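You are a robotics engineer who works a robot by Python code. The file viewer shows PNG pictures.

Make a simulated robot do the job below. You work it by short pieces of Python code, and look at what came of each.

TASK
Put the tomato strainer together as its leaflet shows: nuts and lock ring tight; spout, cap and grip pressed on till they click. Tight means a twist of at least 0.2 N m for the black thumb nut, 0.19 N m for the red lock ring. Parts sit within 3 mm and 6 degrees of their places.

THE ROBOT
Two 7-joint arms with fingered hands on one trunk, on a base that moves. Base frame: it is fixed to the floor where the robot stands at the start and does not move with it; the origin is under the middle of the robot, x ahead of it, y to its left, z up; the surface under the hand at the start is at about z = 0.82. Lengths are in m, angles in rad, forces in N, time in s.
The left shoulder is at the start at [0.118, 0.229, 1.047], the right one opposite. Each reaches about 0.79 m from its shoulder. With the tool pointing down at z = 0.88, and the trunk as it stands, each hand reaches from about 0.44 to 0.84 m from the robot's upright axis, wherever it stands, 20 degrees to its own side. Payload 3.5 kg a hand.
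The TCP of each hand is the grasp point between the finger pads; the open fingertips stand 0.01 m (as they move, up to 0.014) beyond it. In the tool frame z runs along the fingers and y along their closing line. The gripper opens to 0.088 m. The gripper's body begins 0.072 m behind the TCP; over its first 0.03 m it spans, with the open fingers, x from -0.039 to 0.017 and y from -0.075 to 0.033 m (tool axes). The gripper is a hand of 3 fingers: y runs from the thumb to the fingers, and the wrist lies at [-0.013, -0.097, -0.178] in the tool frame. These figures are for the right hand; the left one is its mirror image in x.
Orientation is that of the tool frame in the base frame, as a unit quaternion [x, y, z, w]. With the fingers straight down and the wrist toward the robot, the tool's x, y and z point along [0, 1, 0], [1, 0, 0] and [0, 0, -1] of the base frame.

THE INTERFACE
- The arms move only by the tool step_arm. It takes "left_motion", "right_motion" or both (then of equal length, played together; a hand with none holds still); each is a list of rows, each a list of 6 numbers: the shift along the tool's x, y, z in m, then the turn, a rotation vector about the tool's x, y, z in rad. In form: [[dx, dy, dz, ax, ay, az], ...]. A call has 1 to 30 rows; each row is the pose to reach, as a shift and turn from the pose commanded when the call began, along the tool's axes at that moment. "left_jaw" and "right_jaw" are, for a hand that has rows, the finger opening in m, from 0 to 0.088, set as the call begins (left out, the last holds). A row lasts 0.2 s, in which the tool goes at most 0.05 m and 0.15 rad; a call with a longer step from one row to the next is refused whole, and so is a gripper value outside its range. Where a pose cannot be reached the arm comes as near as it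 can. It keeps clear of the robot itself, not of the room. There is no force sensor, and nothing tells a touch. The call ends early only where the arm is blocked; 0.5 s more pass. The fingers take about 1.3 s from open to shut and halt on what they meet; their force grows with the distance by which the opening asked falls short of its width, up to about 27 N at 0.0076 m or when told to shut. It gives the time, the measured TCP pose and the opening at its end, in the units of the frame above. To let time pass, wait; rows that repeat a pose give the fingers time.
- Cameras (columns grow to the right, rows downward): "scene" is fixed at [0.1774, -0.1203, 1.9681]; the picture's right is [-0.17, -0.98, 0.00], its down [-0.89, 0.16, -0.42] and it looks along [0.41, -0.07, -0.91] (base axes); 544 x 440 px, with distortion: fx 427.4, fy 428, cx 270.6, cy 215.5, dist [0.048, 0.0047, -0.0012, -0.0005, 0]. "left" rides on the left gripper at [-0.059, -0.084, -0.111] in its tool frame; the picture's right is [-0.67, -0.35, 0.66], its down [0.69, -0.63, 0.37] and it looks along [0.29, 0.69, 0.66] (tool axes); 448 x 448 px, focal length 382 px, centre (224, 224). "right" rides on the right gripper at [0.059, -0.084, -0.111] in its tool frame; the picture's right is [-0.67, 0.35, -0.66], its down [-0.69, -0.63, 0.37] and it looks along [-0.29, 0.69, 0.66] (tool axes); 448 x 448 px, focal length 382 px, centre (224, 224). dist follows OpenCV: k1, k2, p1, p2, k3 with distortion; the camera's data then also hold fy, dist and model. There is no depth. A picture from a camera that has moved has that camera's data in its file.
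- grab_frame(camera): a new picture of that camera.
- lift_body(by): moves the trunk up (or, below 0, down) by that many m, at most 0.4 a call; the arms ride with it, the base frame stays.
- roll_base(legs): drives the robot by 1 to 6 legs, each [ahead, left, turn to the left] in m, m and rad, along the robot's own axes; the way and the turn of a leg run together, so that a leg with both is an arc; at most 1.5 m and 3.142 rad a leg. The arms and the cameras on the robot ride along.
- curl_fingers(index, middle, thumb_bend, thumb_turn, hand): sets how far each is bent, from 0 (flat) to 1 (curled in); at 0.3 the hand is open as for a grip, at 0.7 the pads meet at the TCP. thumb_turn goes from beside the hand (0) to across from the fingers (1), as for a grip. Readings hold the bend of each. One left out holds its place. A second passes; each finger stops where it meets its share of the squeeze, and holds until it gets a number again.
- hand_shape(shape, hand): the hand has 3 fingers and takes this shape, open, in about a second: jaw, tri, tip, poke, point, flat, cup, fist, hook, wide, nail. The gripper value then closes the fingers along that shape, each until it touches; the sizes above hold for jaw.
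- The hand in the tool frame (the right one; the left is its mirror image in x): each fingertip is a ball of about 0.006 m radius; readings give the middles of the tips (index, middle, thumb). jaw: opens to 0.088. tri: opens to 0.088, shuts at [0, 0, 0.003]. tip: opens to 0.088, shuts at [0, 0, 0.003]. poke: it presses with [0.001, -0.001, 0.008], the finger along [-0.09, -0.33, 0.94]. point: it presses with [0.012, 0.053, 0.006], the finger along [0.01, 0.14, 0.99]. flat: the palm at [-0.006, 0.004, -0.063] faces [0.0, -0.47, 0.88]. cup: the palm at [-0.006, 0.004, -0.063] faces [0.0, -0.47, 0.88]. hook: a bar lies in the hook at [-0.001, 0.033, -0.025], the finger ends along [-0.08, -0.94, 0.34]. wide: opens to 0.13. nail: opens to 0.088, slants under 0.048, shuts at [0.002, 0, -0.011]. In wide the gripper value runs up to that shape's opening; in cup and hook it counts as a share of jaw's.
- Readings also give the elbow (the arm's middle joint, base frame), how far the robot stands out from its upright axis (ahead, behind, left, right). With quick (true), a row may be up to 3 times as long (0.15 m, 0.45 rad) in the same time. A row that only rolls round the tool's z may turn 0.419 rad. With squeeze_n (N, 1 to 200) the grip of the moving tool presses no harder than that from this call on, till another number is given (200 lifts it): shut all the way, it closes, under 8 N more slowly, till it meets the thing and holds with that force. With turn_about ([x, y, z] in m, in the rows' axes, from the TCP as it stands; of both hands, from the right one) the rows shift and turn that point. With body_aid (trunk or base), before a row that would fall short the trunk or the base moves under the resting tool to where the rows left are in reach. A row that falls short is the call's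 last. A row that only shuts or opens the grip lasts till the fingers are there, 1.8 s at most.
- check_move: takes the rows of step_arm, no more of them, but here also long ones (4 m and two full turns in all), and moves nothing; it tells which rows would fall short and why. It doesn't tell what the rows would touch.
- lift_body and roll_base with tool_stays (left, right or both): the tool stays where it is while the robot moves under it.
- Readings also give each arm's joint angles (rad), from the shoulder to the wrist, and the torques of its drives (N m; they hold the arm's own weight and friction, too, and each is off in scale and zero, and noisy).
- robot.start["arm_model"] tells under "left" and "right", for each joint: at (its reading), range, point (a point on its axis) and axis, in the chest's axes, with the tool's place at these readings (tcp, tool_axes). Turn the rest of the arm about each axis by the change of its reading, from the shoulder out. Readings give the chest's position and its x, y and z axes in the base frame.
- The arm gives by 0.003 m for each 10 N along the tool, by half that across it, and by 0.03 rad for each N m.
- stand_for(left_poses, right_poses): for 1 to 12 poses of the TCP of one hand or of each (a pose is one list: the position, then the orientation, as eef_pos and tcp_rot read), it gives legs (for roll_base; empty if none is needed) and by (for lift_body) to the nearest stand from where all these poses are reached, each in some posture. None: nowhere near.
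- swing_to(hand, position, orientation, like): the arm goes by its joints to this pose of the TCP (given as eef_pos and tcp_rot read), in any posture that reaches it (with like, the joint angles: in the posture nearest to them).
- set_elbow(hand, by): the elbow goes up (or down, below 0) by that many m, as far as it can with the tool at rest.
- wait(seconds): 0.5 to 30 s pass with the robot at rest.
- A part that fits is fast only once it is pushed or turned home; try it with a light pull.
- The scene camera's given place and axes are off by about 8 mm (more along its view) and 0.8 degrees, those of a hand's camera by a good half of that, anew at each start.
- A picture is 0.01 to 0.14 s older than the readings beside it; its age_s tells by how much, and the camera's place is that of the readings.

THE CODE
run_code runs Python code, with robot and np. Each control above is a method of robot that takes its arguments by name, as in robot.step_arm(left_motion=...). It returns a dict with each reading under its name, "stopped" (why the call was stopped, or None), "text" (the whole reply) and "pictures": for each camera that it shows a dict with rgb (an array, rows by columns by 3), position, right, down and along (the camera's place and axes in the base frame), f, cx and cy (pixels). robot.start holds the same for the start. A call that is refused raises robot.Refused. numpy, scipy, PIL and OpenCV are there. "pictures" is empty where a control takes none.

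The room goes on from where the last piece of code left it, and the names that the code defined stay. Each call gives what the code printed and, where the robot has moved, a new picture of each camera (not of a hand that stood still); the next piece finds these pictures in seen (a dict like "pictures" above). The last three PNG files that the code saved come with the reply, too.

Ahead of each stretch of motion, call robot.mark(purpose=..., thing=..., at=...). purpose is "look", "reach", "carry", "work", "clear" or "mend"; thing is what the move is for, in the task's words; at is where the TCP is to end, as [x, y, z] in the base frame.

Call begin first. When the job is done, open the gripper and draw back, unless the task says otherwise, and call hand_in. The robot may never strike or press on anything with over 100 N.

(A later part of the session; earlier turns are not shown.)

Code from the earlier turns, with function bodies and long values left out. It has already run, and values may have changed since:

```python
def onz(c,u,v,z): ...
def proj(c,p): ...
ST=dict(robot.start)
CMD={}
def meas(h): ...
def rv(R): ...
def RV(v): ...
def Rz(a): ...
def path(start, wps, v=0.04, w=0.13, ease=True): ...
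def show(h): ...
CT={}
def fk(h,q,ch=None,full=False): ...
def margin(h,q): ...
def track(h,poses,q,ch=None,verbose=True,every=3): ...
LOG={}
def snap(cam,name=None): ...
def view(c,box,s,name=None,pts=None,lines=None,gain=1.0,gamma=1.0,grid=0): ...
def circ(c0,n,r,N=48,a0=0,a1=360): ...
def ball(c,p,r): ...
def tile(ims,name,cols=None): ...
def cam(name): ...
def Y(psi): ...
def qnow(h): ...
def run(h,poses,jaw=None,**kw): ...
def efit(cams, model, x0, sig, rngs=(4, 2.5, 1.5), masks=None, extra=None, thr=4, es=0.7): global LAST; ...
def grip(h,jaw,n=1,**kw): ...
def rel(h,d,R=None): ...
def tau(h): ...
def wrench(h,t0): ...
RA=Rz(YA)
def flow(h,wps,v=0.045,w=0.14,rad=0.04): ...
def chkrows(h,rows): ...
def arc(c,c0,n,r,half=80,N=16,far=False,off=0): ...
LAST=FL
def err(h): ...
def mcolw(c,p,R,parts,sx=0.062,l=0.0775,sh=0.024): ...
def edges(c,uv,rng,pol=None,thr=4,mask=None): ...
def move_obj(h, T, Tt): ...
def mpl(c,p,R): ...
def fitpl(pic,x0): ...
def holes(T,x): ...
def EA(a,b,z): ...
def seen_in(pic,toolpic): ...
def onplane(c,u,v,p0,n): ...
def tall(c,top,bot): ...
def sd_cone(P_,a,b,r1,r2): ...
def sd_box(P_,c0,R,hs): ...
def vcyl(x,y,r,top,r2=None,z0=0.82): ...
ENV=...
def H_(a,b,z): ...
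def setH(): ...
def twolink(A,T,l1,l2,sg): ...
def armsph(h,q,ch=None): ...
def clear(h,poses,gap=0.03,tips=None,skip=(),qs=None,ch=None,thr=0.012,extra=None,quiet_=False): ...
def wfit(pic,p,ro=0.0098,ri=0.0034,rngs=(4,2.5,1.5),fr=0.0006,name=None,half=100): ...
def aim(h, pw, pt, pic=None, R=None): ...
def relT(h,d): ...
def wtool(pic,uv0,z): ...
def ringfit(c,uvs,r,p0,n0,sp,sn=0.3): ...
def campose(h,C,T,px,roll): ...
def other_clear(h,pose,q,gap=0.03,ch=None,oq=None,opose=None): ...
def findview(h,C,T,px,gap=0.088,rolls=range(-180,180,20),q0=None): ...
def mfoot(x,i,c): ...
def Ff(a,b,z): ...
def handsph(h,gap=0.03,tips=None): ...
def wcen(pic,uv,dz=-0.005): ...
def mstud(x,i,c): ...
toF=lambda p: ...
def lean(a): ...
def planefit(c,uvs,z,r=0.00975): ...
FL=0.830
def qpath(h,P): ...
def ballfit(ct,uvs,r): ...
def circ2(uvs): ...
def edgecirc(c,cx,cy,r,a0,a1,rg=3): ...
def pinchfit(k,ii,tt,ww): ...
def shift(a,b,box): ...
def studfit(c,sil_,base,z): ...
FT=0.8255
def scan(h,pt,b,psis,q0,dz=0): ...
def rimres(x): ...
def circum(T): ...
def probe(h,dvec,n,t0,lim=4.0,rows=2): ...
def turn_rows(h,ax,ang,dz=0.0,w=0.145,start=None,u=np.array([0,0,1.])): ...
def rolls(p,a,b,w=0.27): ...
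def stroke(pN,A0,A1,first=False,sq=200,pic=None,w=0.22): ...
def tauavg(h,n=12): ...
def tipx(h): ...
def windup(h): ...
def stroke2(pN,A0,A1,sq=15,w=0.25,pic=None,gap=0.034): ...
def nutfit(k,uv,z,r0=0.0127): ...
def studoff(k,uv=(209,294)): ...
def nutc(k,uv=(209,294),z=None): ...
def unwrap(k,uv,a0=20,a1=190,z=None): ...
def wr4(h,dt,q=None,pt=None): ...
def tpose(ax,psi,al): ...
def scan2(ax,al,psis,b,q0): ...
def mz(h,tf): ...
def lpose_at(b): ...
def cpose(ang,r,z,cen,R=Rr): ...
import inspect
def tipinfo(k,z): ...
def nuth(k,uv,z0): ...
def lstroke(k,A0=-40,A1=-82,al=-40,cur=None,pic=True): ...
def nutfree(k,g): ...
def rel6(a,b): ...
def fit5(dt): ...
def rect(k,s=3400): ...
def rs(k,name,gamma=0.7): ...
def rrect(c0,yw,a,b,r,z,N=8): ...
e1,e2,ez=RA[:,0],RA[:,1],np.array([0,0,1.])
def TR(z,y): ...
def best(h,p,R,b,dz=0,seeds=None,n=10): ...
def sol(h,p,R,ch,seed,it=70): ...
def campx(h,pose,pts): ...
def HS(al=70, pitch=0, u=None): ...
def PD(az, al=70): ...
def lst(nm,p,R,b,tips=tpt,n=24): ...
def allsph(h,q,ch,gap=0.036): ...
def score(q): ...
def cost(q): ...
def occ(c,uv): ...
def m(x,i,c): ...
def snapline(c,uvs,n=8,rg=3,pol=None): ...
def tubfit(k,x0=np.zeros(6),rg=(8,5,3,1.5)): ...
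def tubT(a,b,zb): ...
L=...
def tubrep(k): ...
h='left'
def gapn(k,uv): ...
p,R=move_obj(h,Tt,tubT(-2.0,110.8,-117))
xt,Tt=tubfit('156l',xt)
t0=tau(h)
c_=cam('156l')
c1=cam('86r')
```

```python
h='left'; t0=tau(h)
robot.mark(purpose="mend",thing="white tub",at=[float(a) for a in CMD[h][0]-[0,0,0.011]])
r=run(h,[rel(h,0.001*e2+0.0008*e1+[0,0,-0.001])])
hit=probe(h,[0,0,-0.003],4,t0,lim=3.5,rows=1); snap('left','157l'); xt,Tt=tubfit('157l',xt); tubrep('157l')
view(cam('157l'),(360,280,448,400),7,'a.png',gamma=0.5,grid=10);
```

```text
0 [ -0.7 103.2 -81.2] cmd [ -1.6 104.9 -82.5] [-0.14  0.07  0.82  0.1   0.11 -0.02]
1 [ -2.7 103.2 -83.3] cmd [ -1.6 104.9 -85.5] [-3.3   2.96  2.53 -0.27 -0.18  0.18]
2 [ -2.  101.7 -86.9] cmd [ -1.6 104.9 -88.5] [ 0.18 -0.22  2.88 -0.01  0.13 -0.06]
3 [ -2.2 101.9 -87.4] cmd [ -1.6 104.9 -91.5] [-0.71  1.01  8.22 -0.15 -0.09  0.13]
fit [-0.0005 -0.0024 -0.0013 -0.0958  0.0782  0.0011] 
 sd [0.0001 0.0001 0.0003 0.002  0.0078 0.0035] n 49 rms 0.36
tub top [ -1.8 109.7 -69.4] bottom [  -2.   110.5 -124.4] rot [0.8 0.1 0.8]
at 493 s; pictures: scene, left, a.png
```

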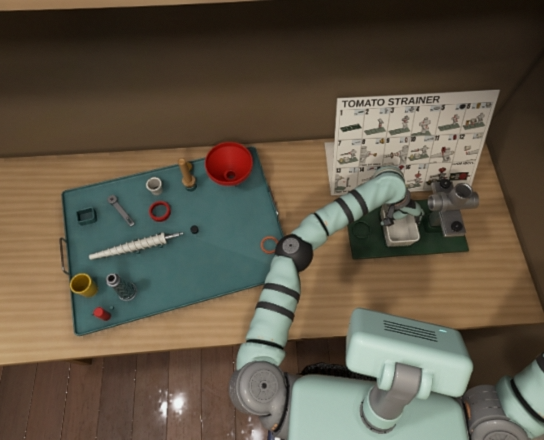

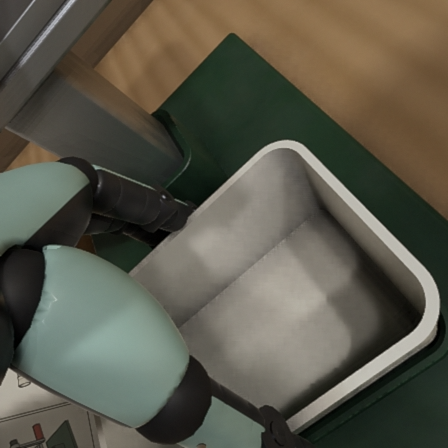

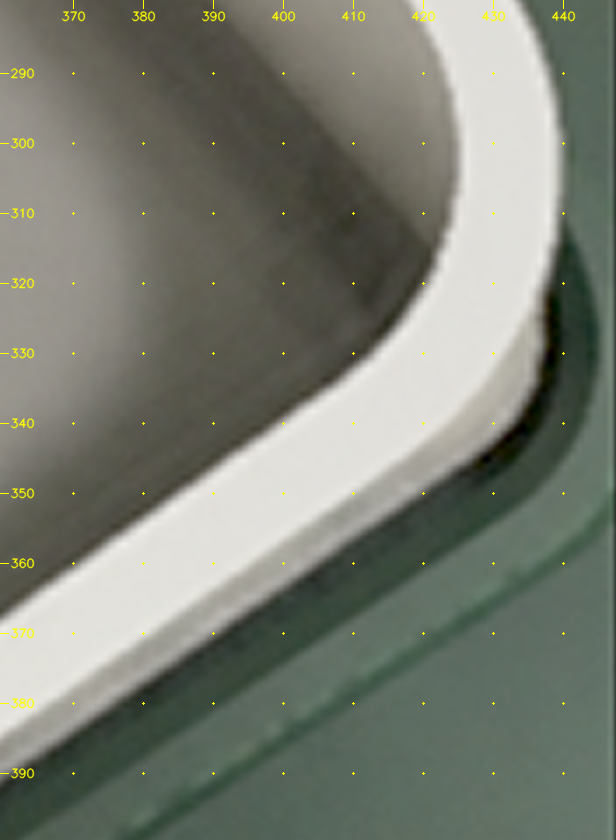

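```python
h='left'; ENV['tub']=('b',Ff(0,107,-101),Rz(-96.25),(0.0423,0.0624,0.026))
robot.mark(purpose="clear",thing="white tub",at=[float(a) for a in Ff(0,150,30)])
r=run(h,[rel(h,[0,0,0.003])]*3,0.102,squeeze_n=200); snap('left','158l'); xt,Tt=tubfit('158l',xt); tubrep('158l'); print(ST['left_fingertips'])
Rn=CMD[h][1]
W=[(Ff(-1,104,-62),Rn),(Ff(-1,150,-30),Y(-96)),(Ff(-10,260,60),Y(-75))]
P=flow(h,W,v=0.035,rad=0.02); clear(h,P,0.102,qs=qpath(h,P),thr=0.02)
r=run(h,P); show(h); snap('left','159l'); c_=cam('159l')
view(c_,(0,0,448,448),2.4,'a.png',gamma=0.7,lines=[proj(c_,l) for l in [rrect(Ff(0,107,0),-96.25,0.0423,0.0624,0.0115,FL+0.0505),circ(Ff(-1,208,-120),ez,0.026)]]);
```

```text
fit [-0.0004 -0.0029 -0.002  -0.0953  0.081   0.0079] 
 sd [0.0001 0.0001 0.0003 0.0019 0.0069 0.0034] n 51 rms 0.36
tub top [ -1.2 112.  -69.7] bottom [  -1.2  112.8 -124.7] rot [ 0.8 -0.1  0.4]
[[-0.0049, 0.0546, -0.0014], [0.0091, 0.0537, 0.0015], [0.0009, -0.0615, -0.0037]]
clear: [(7.1, 'tub', 0, 'indextip'), (7.7, 'barrel', 0, 'palm'), (15.8, 'socket', 0, 'middletip')]
left t 496.7 pos [ 0.5893 -0.4097  1.0184] err [-1.5648 -0.7433  1.4   ] rot err [-0.1585  0.326   0.1741] gap 0.1023 
   q [1.92, 0.983, -1.033, 1.649, 2.145, -1.466, 0.567] tau [13.94, 3.48, 6.11, -1.48, 0.02, 0.23, 0.05]
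at 497 s; pictures: scene, left, a.png
```

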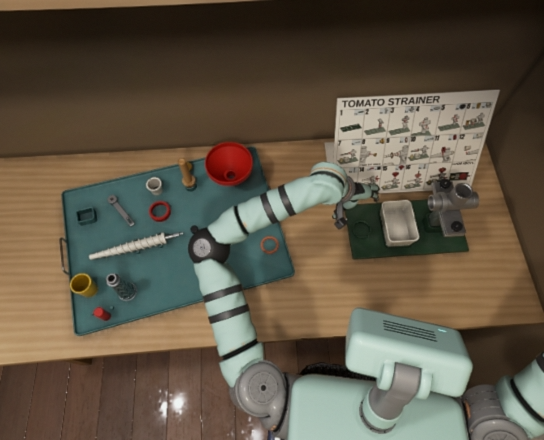

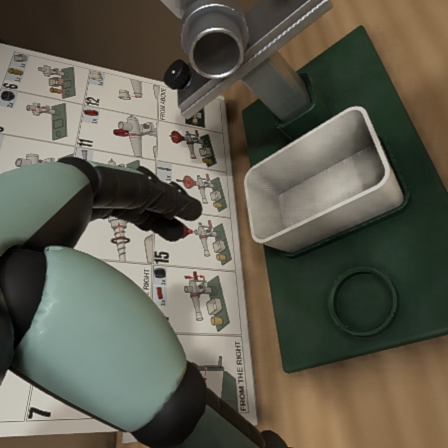

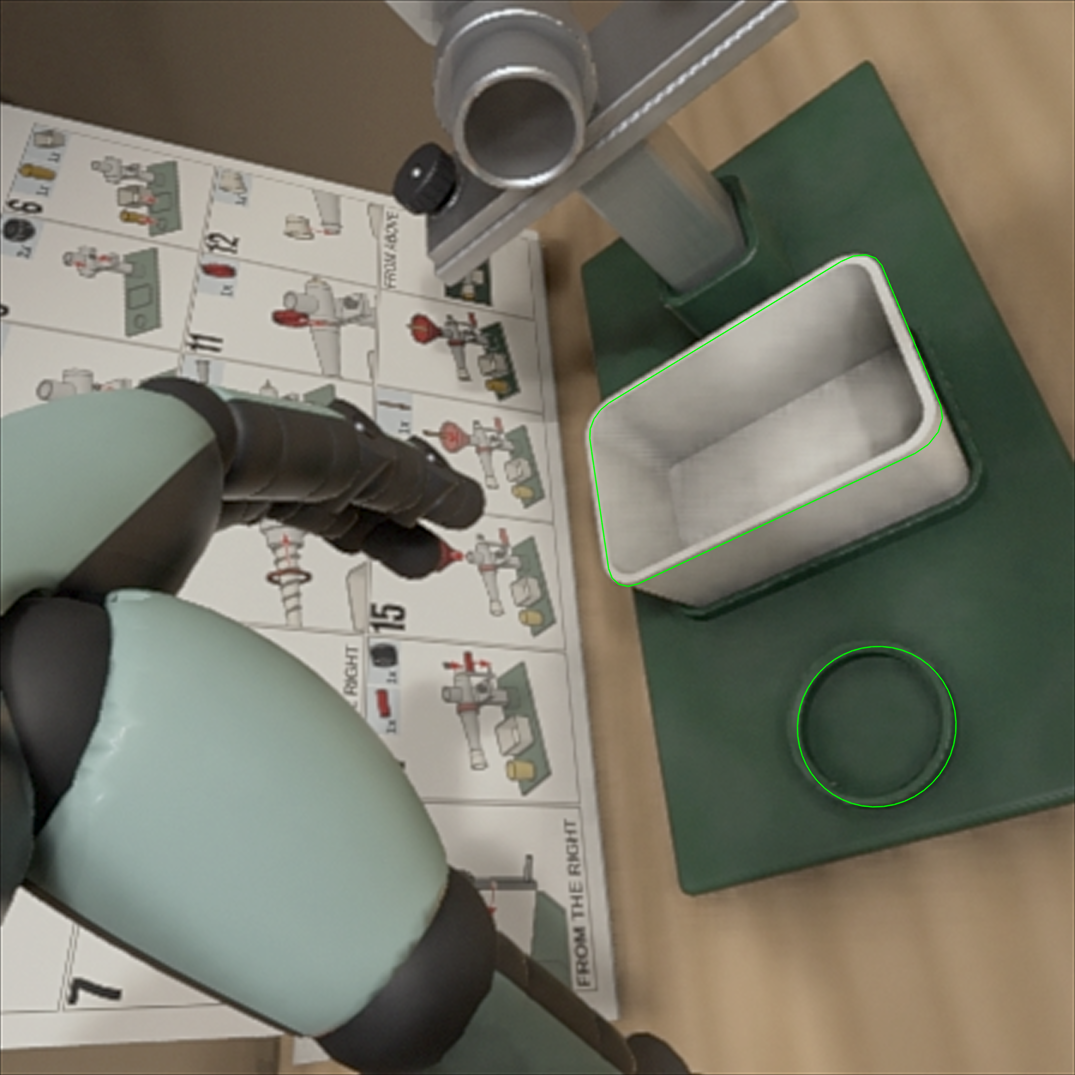

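```python
print(CT['left'][0],CT['left'][1].round(4),CT['right'][0],sep='\n'); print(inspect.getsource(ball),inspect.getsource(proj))
ims=[]
for k in ['159l','146l','144l','143l']:
    c_=cam(k); p,R=c_['tool']; tp=c_['tips']; L_=[ball(c_,p+R@t,0.006) for t in tp]; u=proj(c_,p+R@tp[0])
    ims.append(view(c_,(u[0]-45,u[1]-25,u[0]+25,u[1]+45),5,gamma=0.55,lines=L_))
tile(ims,'a.png',4)
c_=cam('159l')
L_=[circ(Ff(0,58,33),e2,0.020),circ(Ff(0,58,33),e2,0.0172),circ(Ff(0,40,33),e2,0.0254),circ(Ff(62,0,17.3),ez,0.0128),np.array([Ff(-85,244,-127),Ff(-85,-85,-127),Ff(85,-85,-127),Ff(85,244,-127),Ff(-85,244,-127)]),np.array([Ff(-78,25,0),Ff(78,25,0),Ff(78,25,-18),Ff(-78,25,-18),Ff(-78,25,0)]),circ(Ff(-1,208,-120),ez,0.026),circ(Ff(-1,208,-120),ez,0.028)]
view(c_,(150,0,448,390),3.4,'b.png',gamma=0.6,lines=[proj(c_,l) for l in L_]);
```

```text
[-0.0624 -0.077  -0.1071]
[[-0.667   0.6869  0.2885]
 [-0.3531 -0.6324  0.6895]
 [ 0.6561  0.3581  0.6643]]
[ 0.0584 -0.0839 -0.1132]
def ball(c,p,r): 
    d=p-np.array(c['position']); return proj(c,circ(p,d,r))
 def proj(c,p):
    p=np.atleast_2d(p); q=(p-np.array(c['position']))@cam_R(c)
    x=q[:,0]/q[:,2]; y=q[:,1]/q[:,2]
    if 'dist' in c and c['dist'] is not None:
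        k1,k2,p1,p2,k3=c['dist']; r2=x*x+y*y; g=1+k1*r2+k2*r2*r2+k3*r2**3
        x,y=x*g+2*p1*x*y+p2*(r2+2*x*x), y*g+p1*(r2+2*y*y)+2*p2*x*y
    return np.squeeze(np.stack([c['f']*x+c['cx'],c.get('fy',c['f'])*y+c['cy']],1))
at 497 s; pictures: a.png, b.png
```

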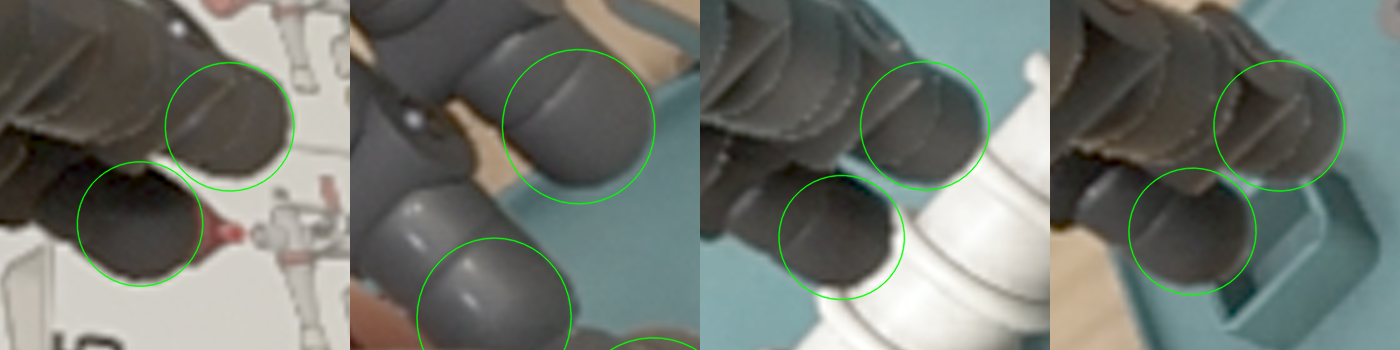

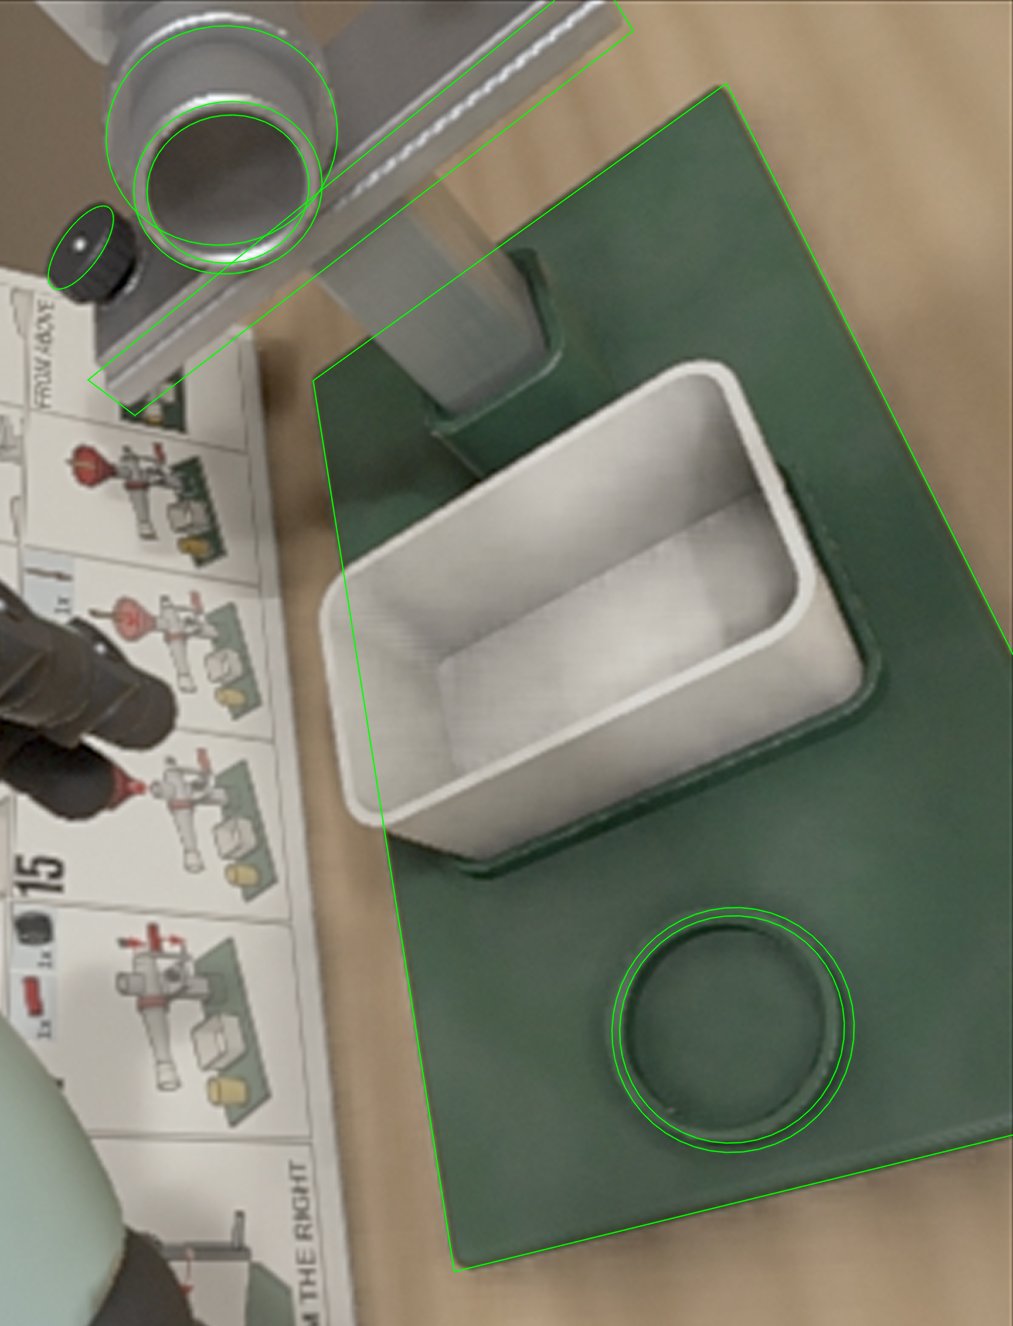

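```python
h='left'; CUP=np.array([0.5663,0.3108,0.885,0.026])
for ps in (-40,-20,0,15):
    W=[(np.array([0.60,-0.05,1.05]),Y((ps-75)/2)),(np.array([0.575,0.29,1.02]),Y(ps)),(np.r_[CUP[:2],0.93],Y(ps)),(np.r_[CUP[:2],0.868],Y(ps))]
    P=flow(h,W,rad=0.08); qs,es=track(h,P,qnow(h),verbose=False); print(ps,len(P),es.max().round(4),qs[-1].round(2),margin(h,qs[-1]).min().round(2),fk(h,qs[-1],None,True)[2][3].round(2)); clear(h,P,0.072,qs=qs,skip=('cup',),thr=0.04); chkrows(h,P)
```

```text
-40 20 0.0001 [ 2.71  2.26 -2.41  0.83  2.7  -1.71 -0.84] 0.16 [0.28 0.2  1.04]
clear: [(25.3, 'rimleft', 19, 'thumbtip'), (33.3, 'tray', 19, 'indextip'), (36.8, 'table', 19, 'indextip'), (37.7, 'auger', 19, 'middletip')]
left 20 rows: every row is in reach
-20 20 0.0 [ 2.37  2.37 -2.16  1.15  2.5  -1.33 -0.56] 0.2 [0.23 0.2  1.05]
clear: [(31.7, 'rimleft', 19, 'thumbtip'), (33.0, 'auger', 19, 'middletip'), (33.3, 'tray', 19, 'indextip'), (36.8, 'table', 19, 'indextip')]
left 20 rows: every row is in reach
0 20 0.0 [ 2.11  2.41 -2.04  1.39  2.27 -1.01 -0.19] 0.15 [0.21 0.2  1.07]
clear: [(32.8, 'handleL', 19, 'middletip'), (33.3, 'tray', 19, 'indextip'), (33.5, 'auger', 19, 'indextip'), (36.8, 'table', 19, 'indextip'), (39.9, 'grip', 19, 'thumbtip')]
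left 20 rows: every row is in reach
15 20 0.0 [ 1.9   2.41 -1.95  1.53  2.04 -0.84  0.22] 0.15 [0.2 0.2 1.1]
clear: [(22.3, 'handleL', 19, 'middletip'), (32.8, 'rimleft', 19, 'middletip'), (32.9, 'screen', 19, 'cam'), (33.3, 'tray', 19, 'indextip'), (34.4, 'grip', 19, 'thumbtip'), (35.5, 'auger', 19, 'indextip'), (36.8, 'table', 19, 'indextip')]
left 20 rows: every row is in reach
at 497 s; pictures: scene
```

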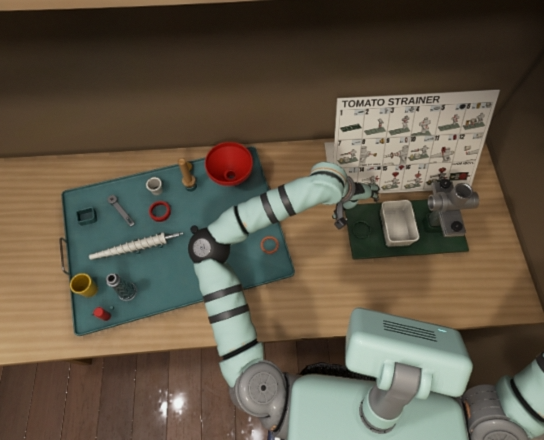

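```python
h='left'; ps=-12
W=[(np.array([0.60,-0.05,1.05]),Y((ps-75)/2)),(np.array([0.575,0.29,1.02]),Y(ps)),(np.r_[CUP[:2],0.92],Y(ps))]
P=flow(h,W,rad=0.08); robot.mark(purpose="reach",thing="yellow cup",at=[float(a) for a in P[-1][0]])
r=run(h,P,0.072); show(h); snap('left','160l'); c_=cam('160l')
view(c_,(0,0,448,448),2.2,'a.png',lines=[proj(c_,circ(CUP[:3],ez,0.026)),proj(c_,circ(np.r_[CUP[:2],FT],ez,0.0215))],grid=40);
```

```text
left t 501.7 pos [0.5636 0.3111 0.9205] err [-2.7  0.3  0.5] rot err [-0.3053  0.195   0.071 ] gap 0.0755 
   q [1.878, 2.34, -1.831, 1.25, 2.641, -1.211, -0.454] tau [0.32, -0.5, 5.33, -1.52, 0.24, 0.3, 0.05]
at 502 s; pictures: scene, left, a.png
```

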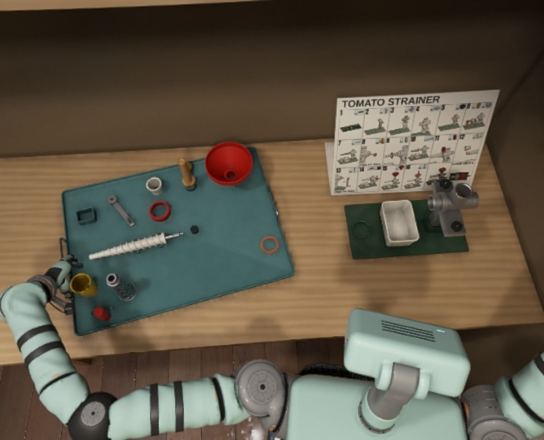

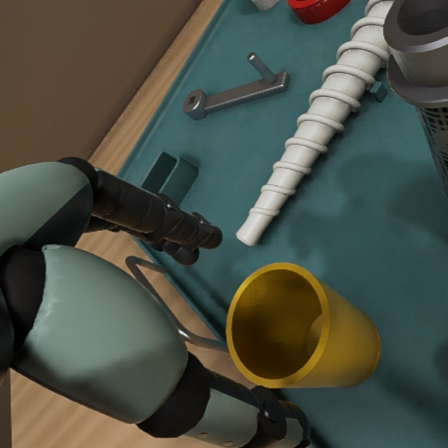

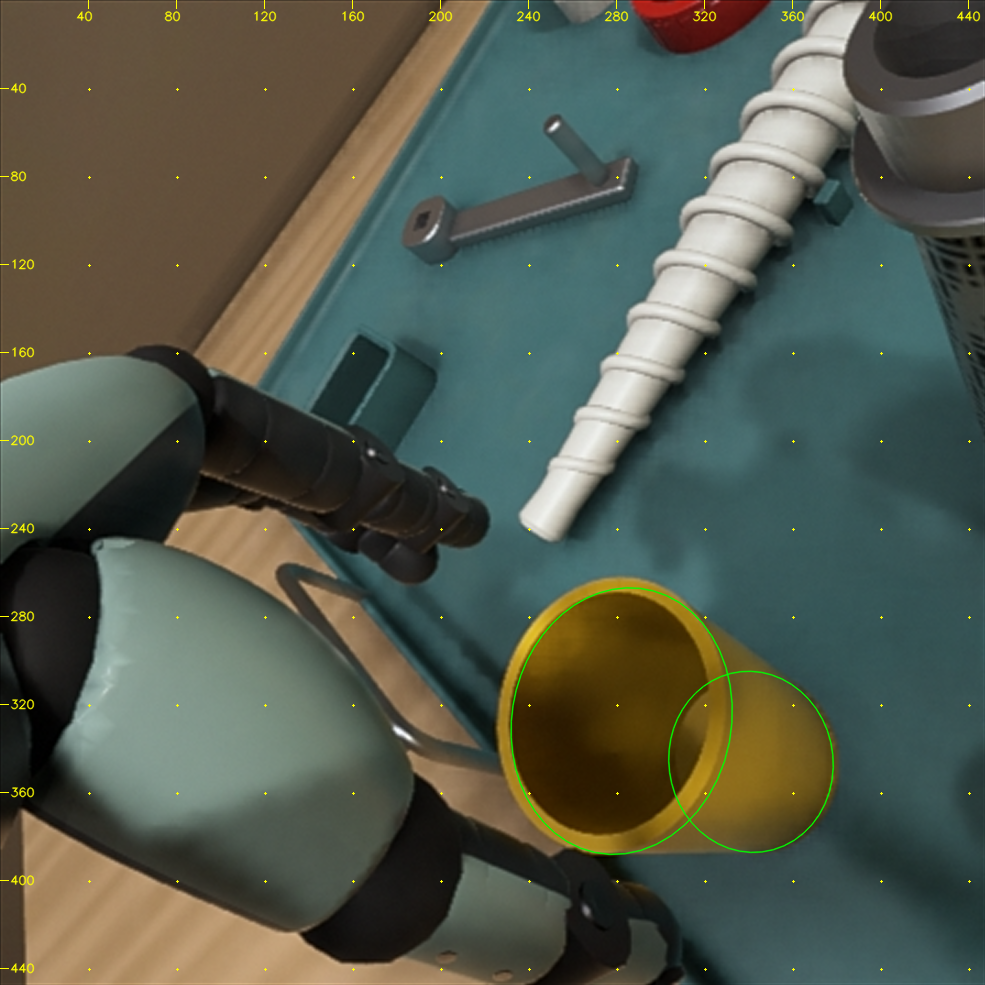

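```python
h='left'; c_=cam('160l')
def cupm(t,n,c,R_=None):
    R_=CUPG if R_ is None else R_; H,Ro,Ri,rb=R_
    return [circ(t,n,Ro,40),circ(t,n,Ri,40),arc(c,t-n*(H-0.001),n,rb,62,20)]
x=efit([c_],lambda x,i,c:cupm(np.r_[x[:2],FT+x[2]],ez,c,x[2:]),[0.5665,0.3115,0.0615,0.0268,0.0237,0.0215],[.003,.003,.003,.002,.002,.002],rngs=(4,2.5,1.5),thr=3)
CUPG=x[2:].copy(); CUP=np.r_[x[:2],FT+x[2]]
view(c_,(200,240,420,420),4,'a.png',lines=LAST[0][1])
p,R=aim(h,np.r_[x[:2],CUP[2]-0.018],[0.001,-0.001,0.003])
P=path(CMD[h],[(p,R)],0.025); o=clear(h,P,0.075,qs=qpath(h,P),skip=('cup',),thr=0.04); assert o[0][0]>15
r=run(h,P); show(h)
r=grip(h,0.0,squeeze_n=9); r=grip(h,None,1); snap('left','161l')
def cupfit(k,x0,rg=(6,4,2.5,1.5),sg=0.04):
    c_=cam(k); p,R=LOG[k]['tool']
    def pose(x): return p+R@x[:3],R@RV([x[3],x[4],0])@np.array([0,0,-1.])
    def m(x,i,c):
        t,n=pose(x); H,Ro,Ri,rb=CUPG; return [arc(c,t,n,Ro,75,24,off=0),arc(c,t,n,Ri,75,24),arc(c,t-n*(H-0.001),n,rb,50,20),arc(c,t,n,Ro,20,8,off=100),arc(c,t,n,Ro,20,8,off=-100)]
    x=efit([c_],m,x0,[.003,.003,.002,sg,sg],rngs=rg,thr=3); return x,pose(x)
xc,Tc_=cupfit('161l',[0.001,-0.001,-0.015,0,0]); view(cam('161l'),(150,150,448,448),3,'b.png',lines=LAST[0][1]);
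```

```text
fit [0.5656 0.3099 0.0649 0.0264 0.0231 0.0218] 
 sd [0.0004 0.0002 0.0006 0.0001 0.0001 0.0004] n 108 rms 0.26
clear: [(32.4, 'auger', 1, 'middletip')]
left t 502.6 pos [0.5696 0.3103 0.8734] err [ 0.5438  1.8641 -1.4947] rot err [-0.3053  0.195   0.071 ] gap 0.0755 
   q [1.932, 2.32, -2.007, 1.271, 2.653, -1.061, -0.565] tau [0.26, -1.14, 5.58, -1.7, 0.15, 0.31, 0.0]
left t 504.3 pos [0.5694 0.31   0.8736] err [ 0.3438  1.5641 -1.2947] rot err [-0.3053  0.195   0.071 ] gap 0.0549 
   q [1.93, 2.32, -2.005, 1.272, 2.651, -1.061, -0.564] tau [0.2, -0.87, 5.67, -1.87, 0.26, 0.3, 0.0]
tips [[-0.0058, 0.0432, 0.0036], [0.0086, 0.0251, 0.003], [-0.0006, -0.0292, 0.0032]] bend [0.35, 0.51, 0.48, 0.99]
left t 504.9 pos [0.5695 0.31   0.8736] err [ 0.4438  1.5641 -1.2947] rot err [-0.3053  0.195   0.071 ] gap 0.0508 
   q [1.93, 2.32, -2.005, 1.272, 2.651, -1.061, -0.564] tau [0.31, -0.65, 5.58, -1.7, 0.24, 0.22, 0.0]
tips [[-0.0046, 0.0363, 0.0049], [0.0091, 0.0256, 0.0037], [-0.0011, -0.0276, 0.0015]] bend [0.41, 0.51, 0.5, 0.99]
fit [ 0.0012 -0.0006 -0.015  -0.0332 -0.0137] 
 sd [0.0002 0.0003 0.0004 0.0033 0.0029] n 48 rms 0.59
at 505 s; pictures: scene, left, a.png, b.png
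```

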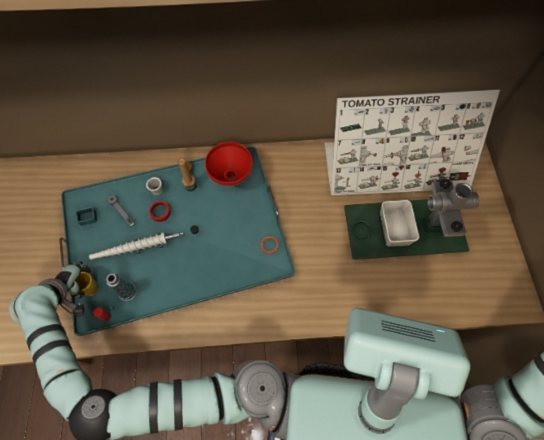

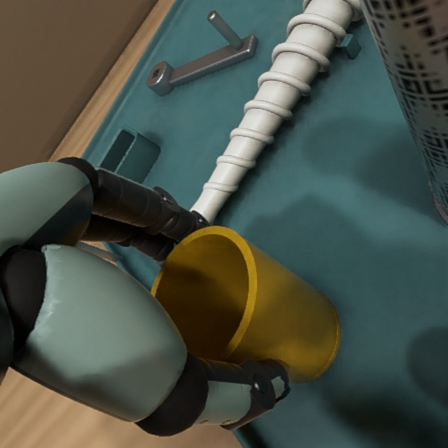

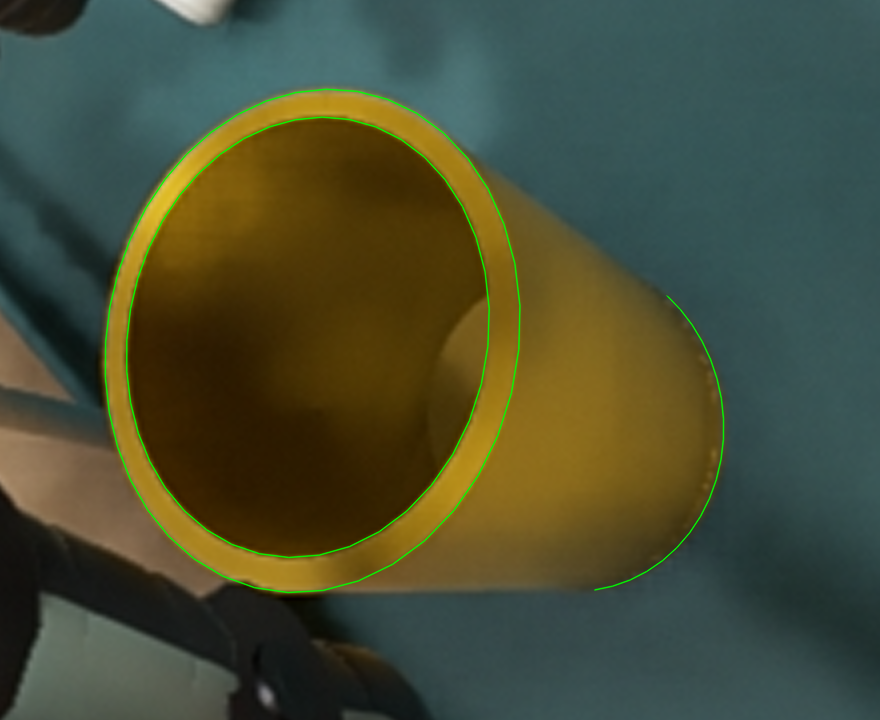

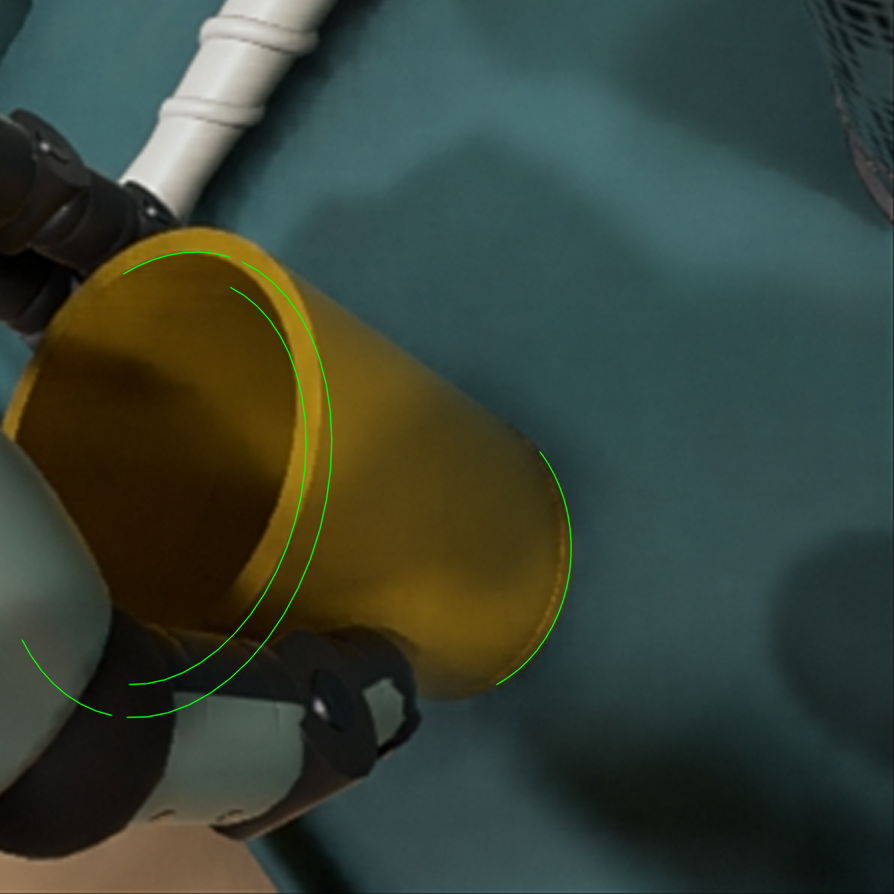

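```python
h='left'; robot.mark(purpose="carry",thing="yellow cup",at=[float(a) for a in Ff(0,207,-60)])
r=run(h,[CMD[h]]*3+[rel(h,[0,0,0.006]),rel(h,[0,0,0.02])]); print(ST['left_finger_gap'],ST['left_fingertips']); snap('left','162l')
def cupfit(k,x0,rg=(6,4,2.5,1.5),sg=0.05):
    c_=cam(k); p,R=LOG[k]['tool']
    def pose(x): return p+R@x[:3],R@RV([x[3],x[4],0])@np.array([0,0,-1.])
    def m(x,i,c):
        t,n=pose(x); H,Ro,Ri,rb=CUPG; a,b=R[:,0],R[:,1]; a=a-n*(a@n); a/=np.linalg.norm(a); b=np.cross(n,a); b*=np.sign(b@R[:,1])
        A=lambda t,r,a0,a1,N:t+r*(np.cos(np.radians(np.linspace(a0,a1,N)))[:,None]*a+np.sin(np.radians(np.linspace(a0,a1,N)))[:,None]*b)
        return [A(t,Ro,115,240,30),A(t,Ri,80,240,36),arc(c,t-n*(H-0.001),n,rb,60,20)]
    x=efit([c_],m,x0,[.003,.003,.002,sg,sg],rngs=rg,thr=3); return x,pose(x)
xc,Tc_=cupfit('162l',[0.001,0.002,-0.0155,0,0],(4,3,2,1.5)); view(cam('162l'),(120,150,420,448),3,'b.png',lines=LAST[0][1],gamma=0.7);
```

```text
0.0503 [[-0.0038, 0.0344, 0.0053], [0.0091, 0.0256, 0.0037], [0.0001, -0.0278, 0.0034]]
fit [-0.0006  0.0013 -0.0172  0.0248  0.0207] 
 sd [0.0001 0.0002 0.0003 0.0025 0.002 ] n 89 rms 0.34
at 506 s; pictures: scene, left, b.png
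```

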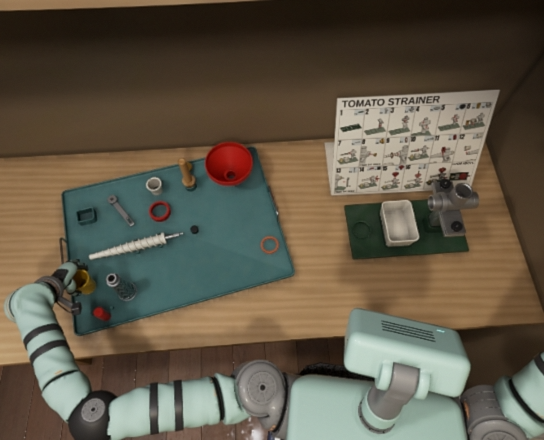

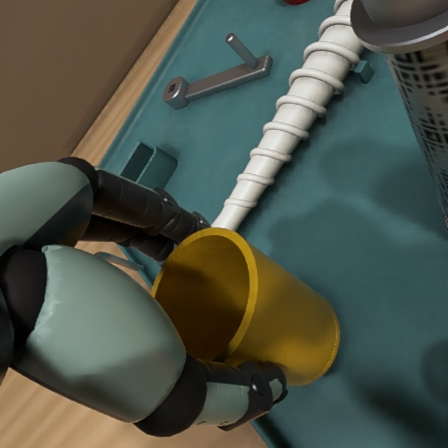

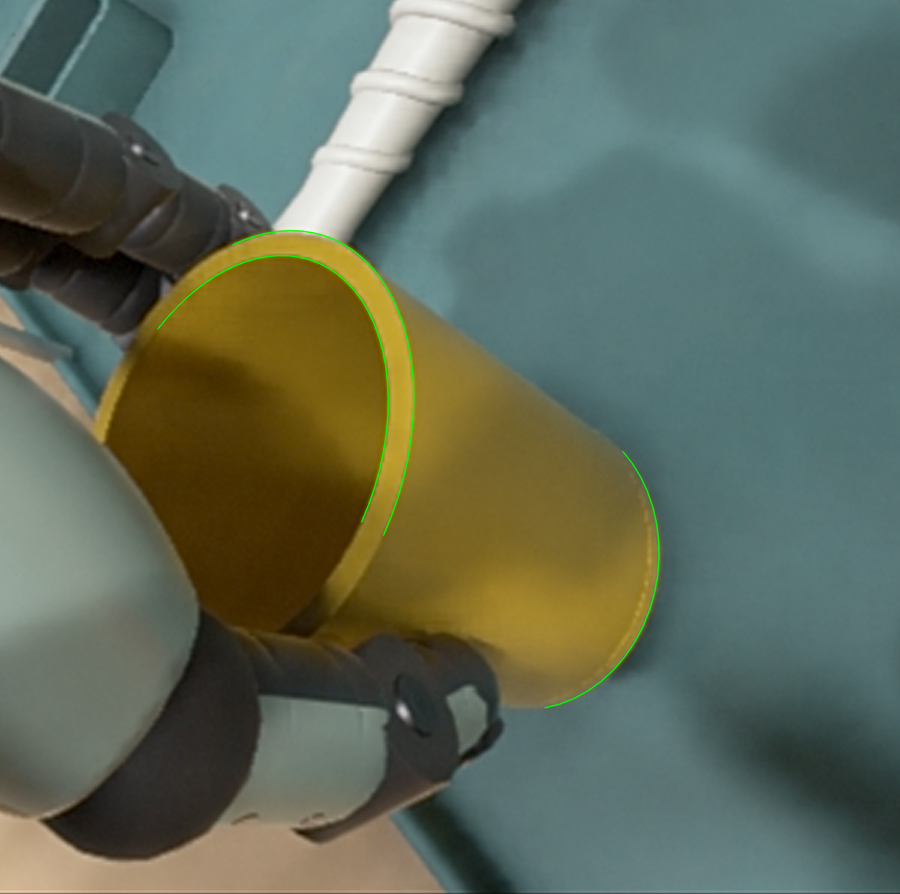

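```python
h='left'; ENV.pop('cup',None)
def carry_to(h,pt_tool,n_tool,pw,nw,Rn):
    # rotate Rn minimally so that n_tool -> nw, and put pt_tool at pw
    a=Rn@n_tool; ax=np.cross(a,nw); s=np.linalg.norm(ax); R=RV(ax/max(s,1e-9)*np.arctan2(s,a@nw))@Rn; return np.array(pw)-R@pt_tool,R
pm,Rm=meas(h); nt=Rm.T@Tc_[1]; bt=Rm.T@(Tc_[0]-Tc_[1]*CUPG[0]-pm); print(nt,bt)
ph,Rh=carry_to(h,bt,nt,Ff(0,207.5,-108),ez,Y(-40))
W=[(np.array([0.585,0.31,1.03]),Y(-12)),(np.array([0.62,0.0,1.03]),Y(-25)),(ph+[0,0.02,0.10],Rh),(ph,Rh)]
P=flow(h,W,rad=0.07); qs,es=track(h,P,qnow(h),verbose=False); print(len(P),es.max(),qs[-1].round(2))
CS=(np.array([[0,0,z] for z in (-0.005,0.012,0.028)]),np.full(3,0.026))
o=clear(h,P,0.052,qs=qs,thr=0.03,extra=CS); assert chkrows(h,P) and o[0][0]>5
r=run(h,P); show(h); snap('left','163l'); c_=cam('163l'); xc,Tc_=cupfit('163l',xc); Lc_=LAST[0][1]
print(toF(Tc_[0]-Tc_[1]*CUPG[0]).round(1),(RA.T@Tc_[1]).round(3))
view(c_,(150,150,448,448),3.4,'b.png',lines=Lc_+[(proj(c_,circ(Ff(0,207.5,-120),ez,r_)),1) for r_ in (0.0275,)],gamma=0.55);
```

```text
[-0.0207  0.0248 -0.9995] [ 0.0007 -0.0003  0.0477]
23 2.244311975891432e-05 [ 1.87  0.8  -1.28  1.78  1.53 -1.43  1.5 ]
clear: [(12.7, 'base', 22, 'held'), (20.7, 'table', 22, 'held')]
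left 23 rows: every row is in reach
left t 512.0 pos [ 0.5939 -0.4631  0.8966] err [-0.7009 -1.6489 -0.1007] rot err [ 0.0146 -0.1332  0.0567] gap 0.0497 
   q [1.829, 0.785, -1.227, 1.77, 1.518, -1.473, 1.497] tau [14.2, 4.21, 6.6, -0.68, -0.27, 0.09, -0.02]
fit [-0.0019  0.0013 -0.0172  0.0272  0.0504] 
 sd [0.0001 0.0002 0.0003 0.0025 0.002 ] n 86 rms 0.31
[  -0.1  206.4 -108. ] [-0.017 -0.027  1.   ]
at 512 s; pictures: scene, left, b.png
```

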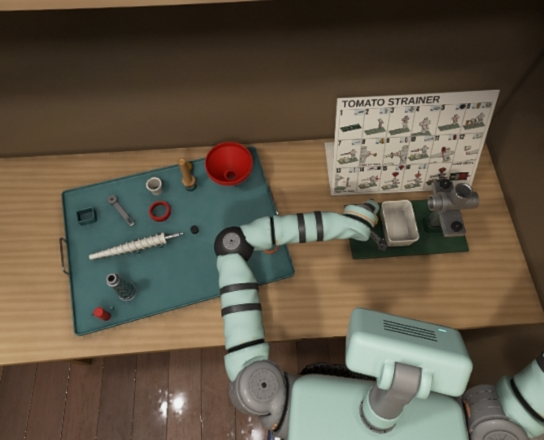

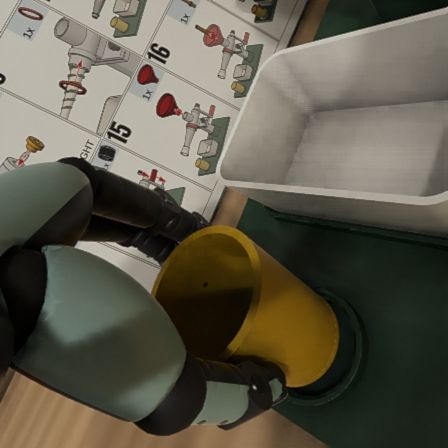

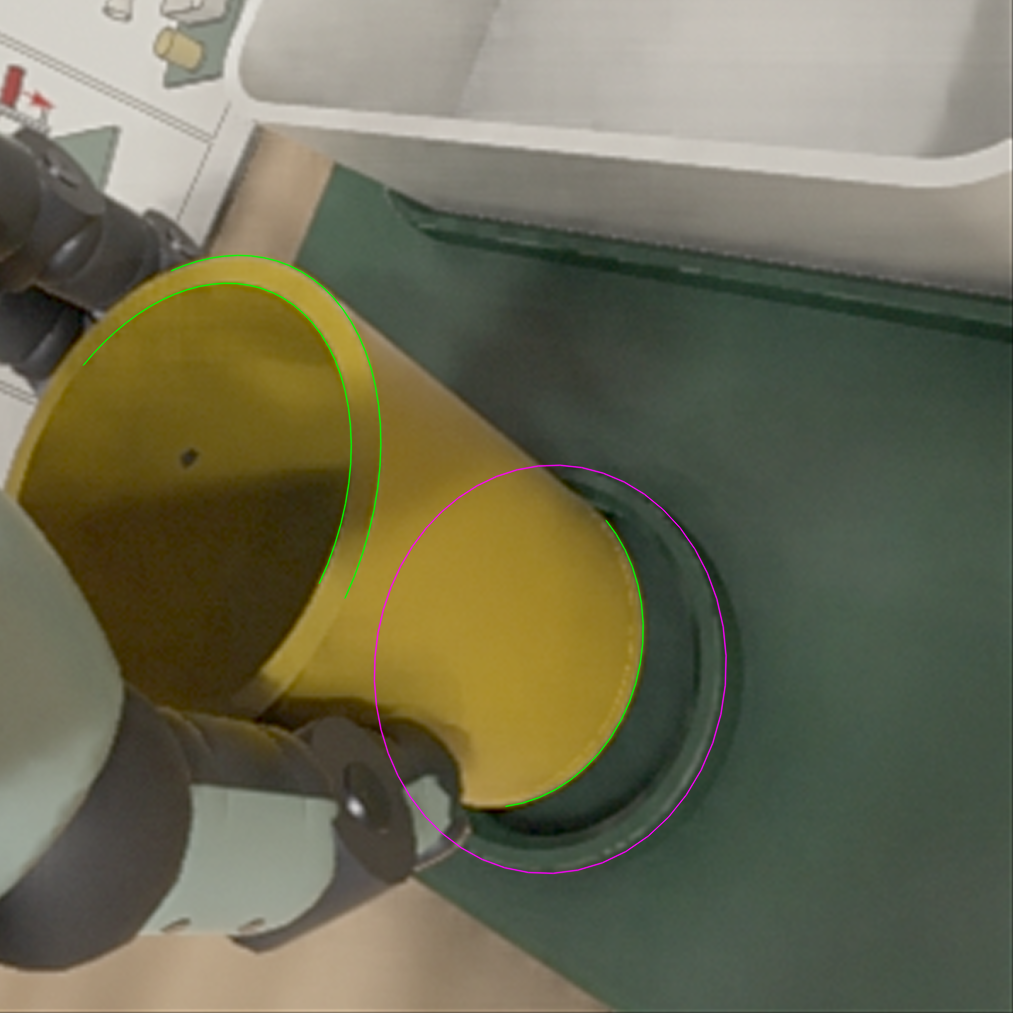

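```python
h='left'
x=efit([c_],lambda x,i,c:[arc(c,np.r_[x[:2],FL+0.007],ez,x[2],85,30),arc(c,np.r_[x[:2],FL],ez,x[3],45,16)],np.r_[Ff(0,207.5,0)[:2],0.0235,0.027],[.002,.002,.001,.001],rngs=(3,2,1.5),thr=2); RC=np.r_[x[:2],FL]; print(toF(RC))
view(c_,(270,270,390,420),5,'a.png',lines=LAST[0][1],gamma=0.5)
pm,Rm=meas(h); nt=Rm.T@Tc_[1]; bt=Rm.T@(Tc_[0]-Tc_[1]*CUPG[0]-pm)
_,Rh=carry_to(h,bt,Rm@np.linalg.inv(Rm)@nt,RC,ez,Rm); Rh=Rh@Rm.T@CMD[h][1]
p,R=aim(h,RC+[0,0,0.011],bt,R=Rh); print((p-CMD[h][0])*1000)
robot.mark(purpose="carry",thing="yellow cup",at=[float(a) for a in p-[0,0,0.011]])
r=run(h,path(CMD[h],[(p,R)],0.005)); t0=tau(h)
hit=probe(h,[0,0,-0.0042],4,t0,lim=3.5,rows=1); snap('left','164l'); c_=cam('164l'); xc,Tc_=cupfit('164l',xc); print(toF(Tc_[0]-Tc_[1]*CUPG[0]).round(1),(RA.T@Tc_[1]).round(3))
view(c_,(200,220,400,420),4,'b.png',gamma=0.55);
```

```text
fit [ 0.5944 -0.4629  0.0235  0.0263] 
 sd [0.0003 0.0001 0.0002 0.0003] n 46 rms 0.61
[  -0.5717  206.7577 -127.    ]
[ 0.5431  1.546  -7.9707]
0 [ -0.1 207.8 -71.4] cmd [ -0.2 209.8 -72.5] [-1.01  3.56  0.77 -0.45 -0.02 -0.16]
1 [  1.2 208.6 -76.2] cmd [ -0.2 209.8 -76.7] [-0.38  2.46  1.18 -0.15  0.09 -0.09]
2 [ -0.1 210.2 -79.1] cmd [ -0.2 209.8 -80.9] [-0.78  3.2   4.55 -0.43 -0.15 -0.03]
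fit [-0.0019  0.002  -0.0174  0.0221  0.0695] 
 sd [0.0001 0.0002 0.0003 0.0026 0.0027] n 88 rms 0.42
[   1.2  209.2 -126.4] [-0.007 -0.011  1.   ]
at 514 s; pictures: scene, left, a.png, b.png
```

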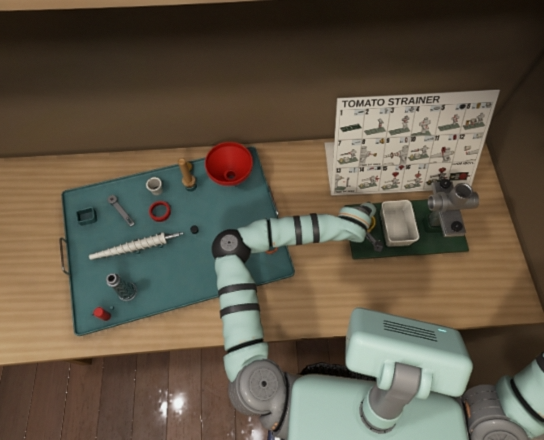

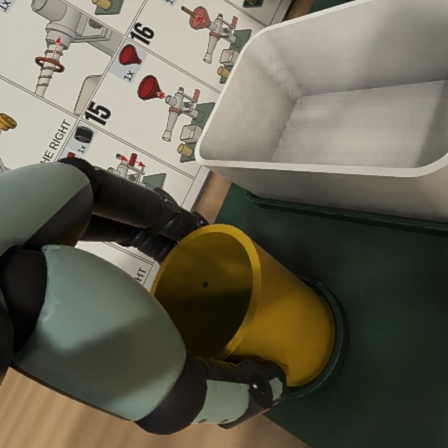

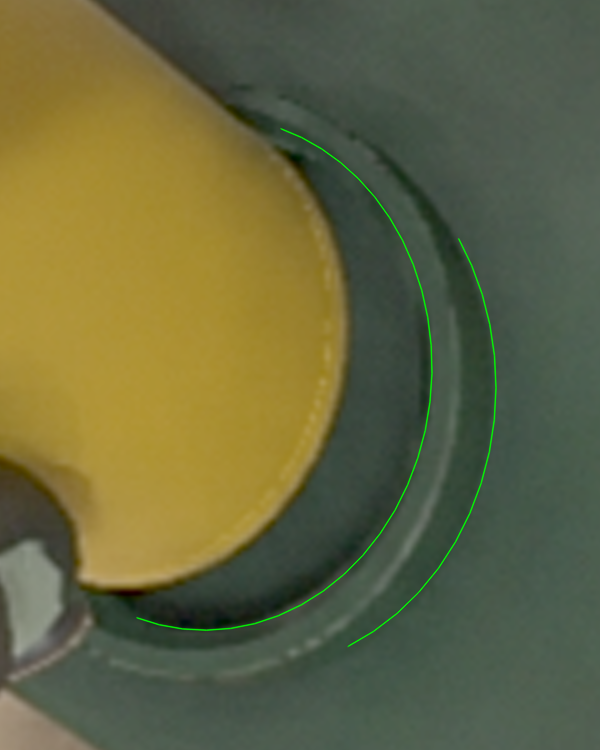

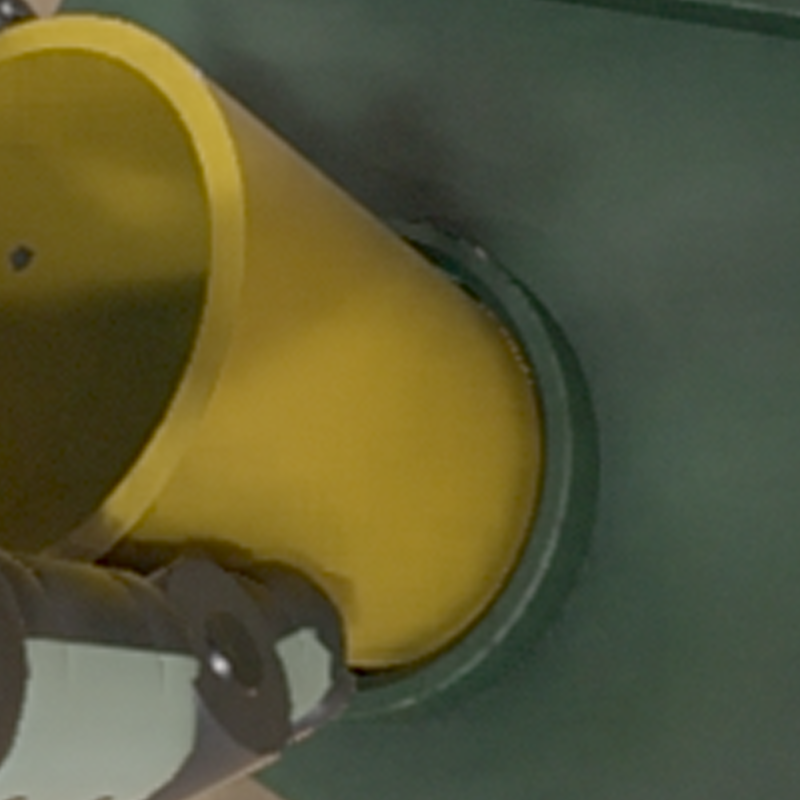

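```python
ENV['cup']=('c',tuple(Ff(0,207.5,-127)),tuple(Ff(0,207.5,-62)),0.0218,0.0264)
view(cam('145l'),(120,70,260,210),5,'a1.png',grid=10); 
tile([view(cam('145l'),(130,70,250,190),6,grid=10),view(cam('147l'),(180,105,300,225),6,grid=10)],'a.png')
tile([view(cam('160l'),(220,0,420,260),3,grid=20),view(cam('143l'),(210,150,410,330),3.9,grid=20)],'b.png')
```

```text
at 514 s; pictures: a1.png, a.png, b.png
```

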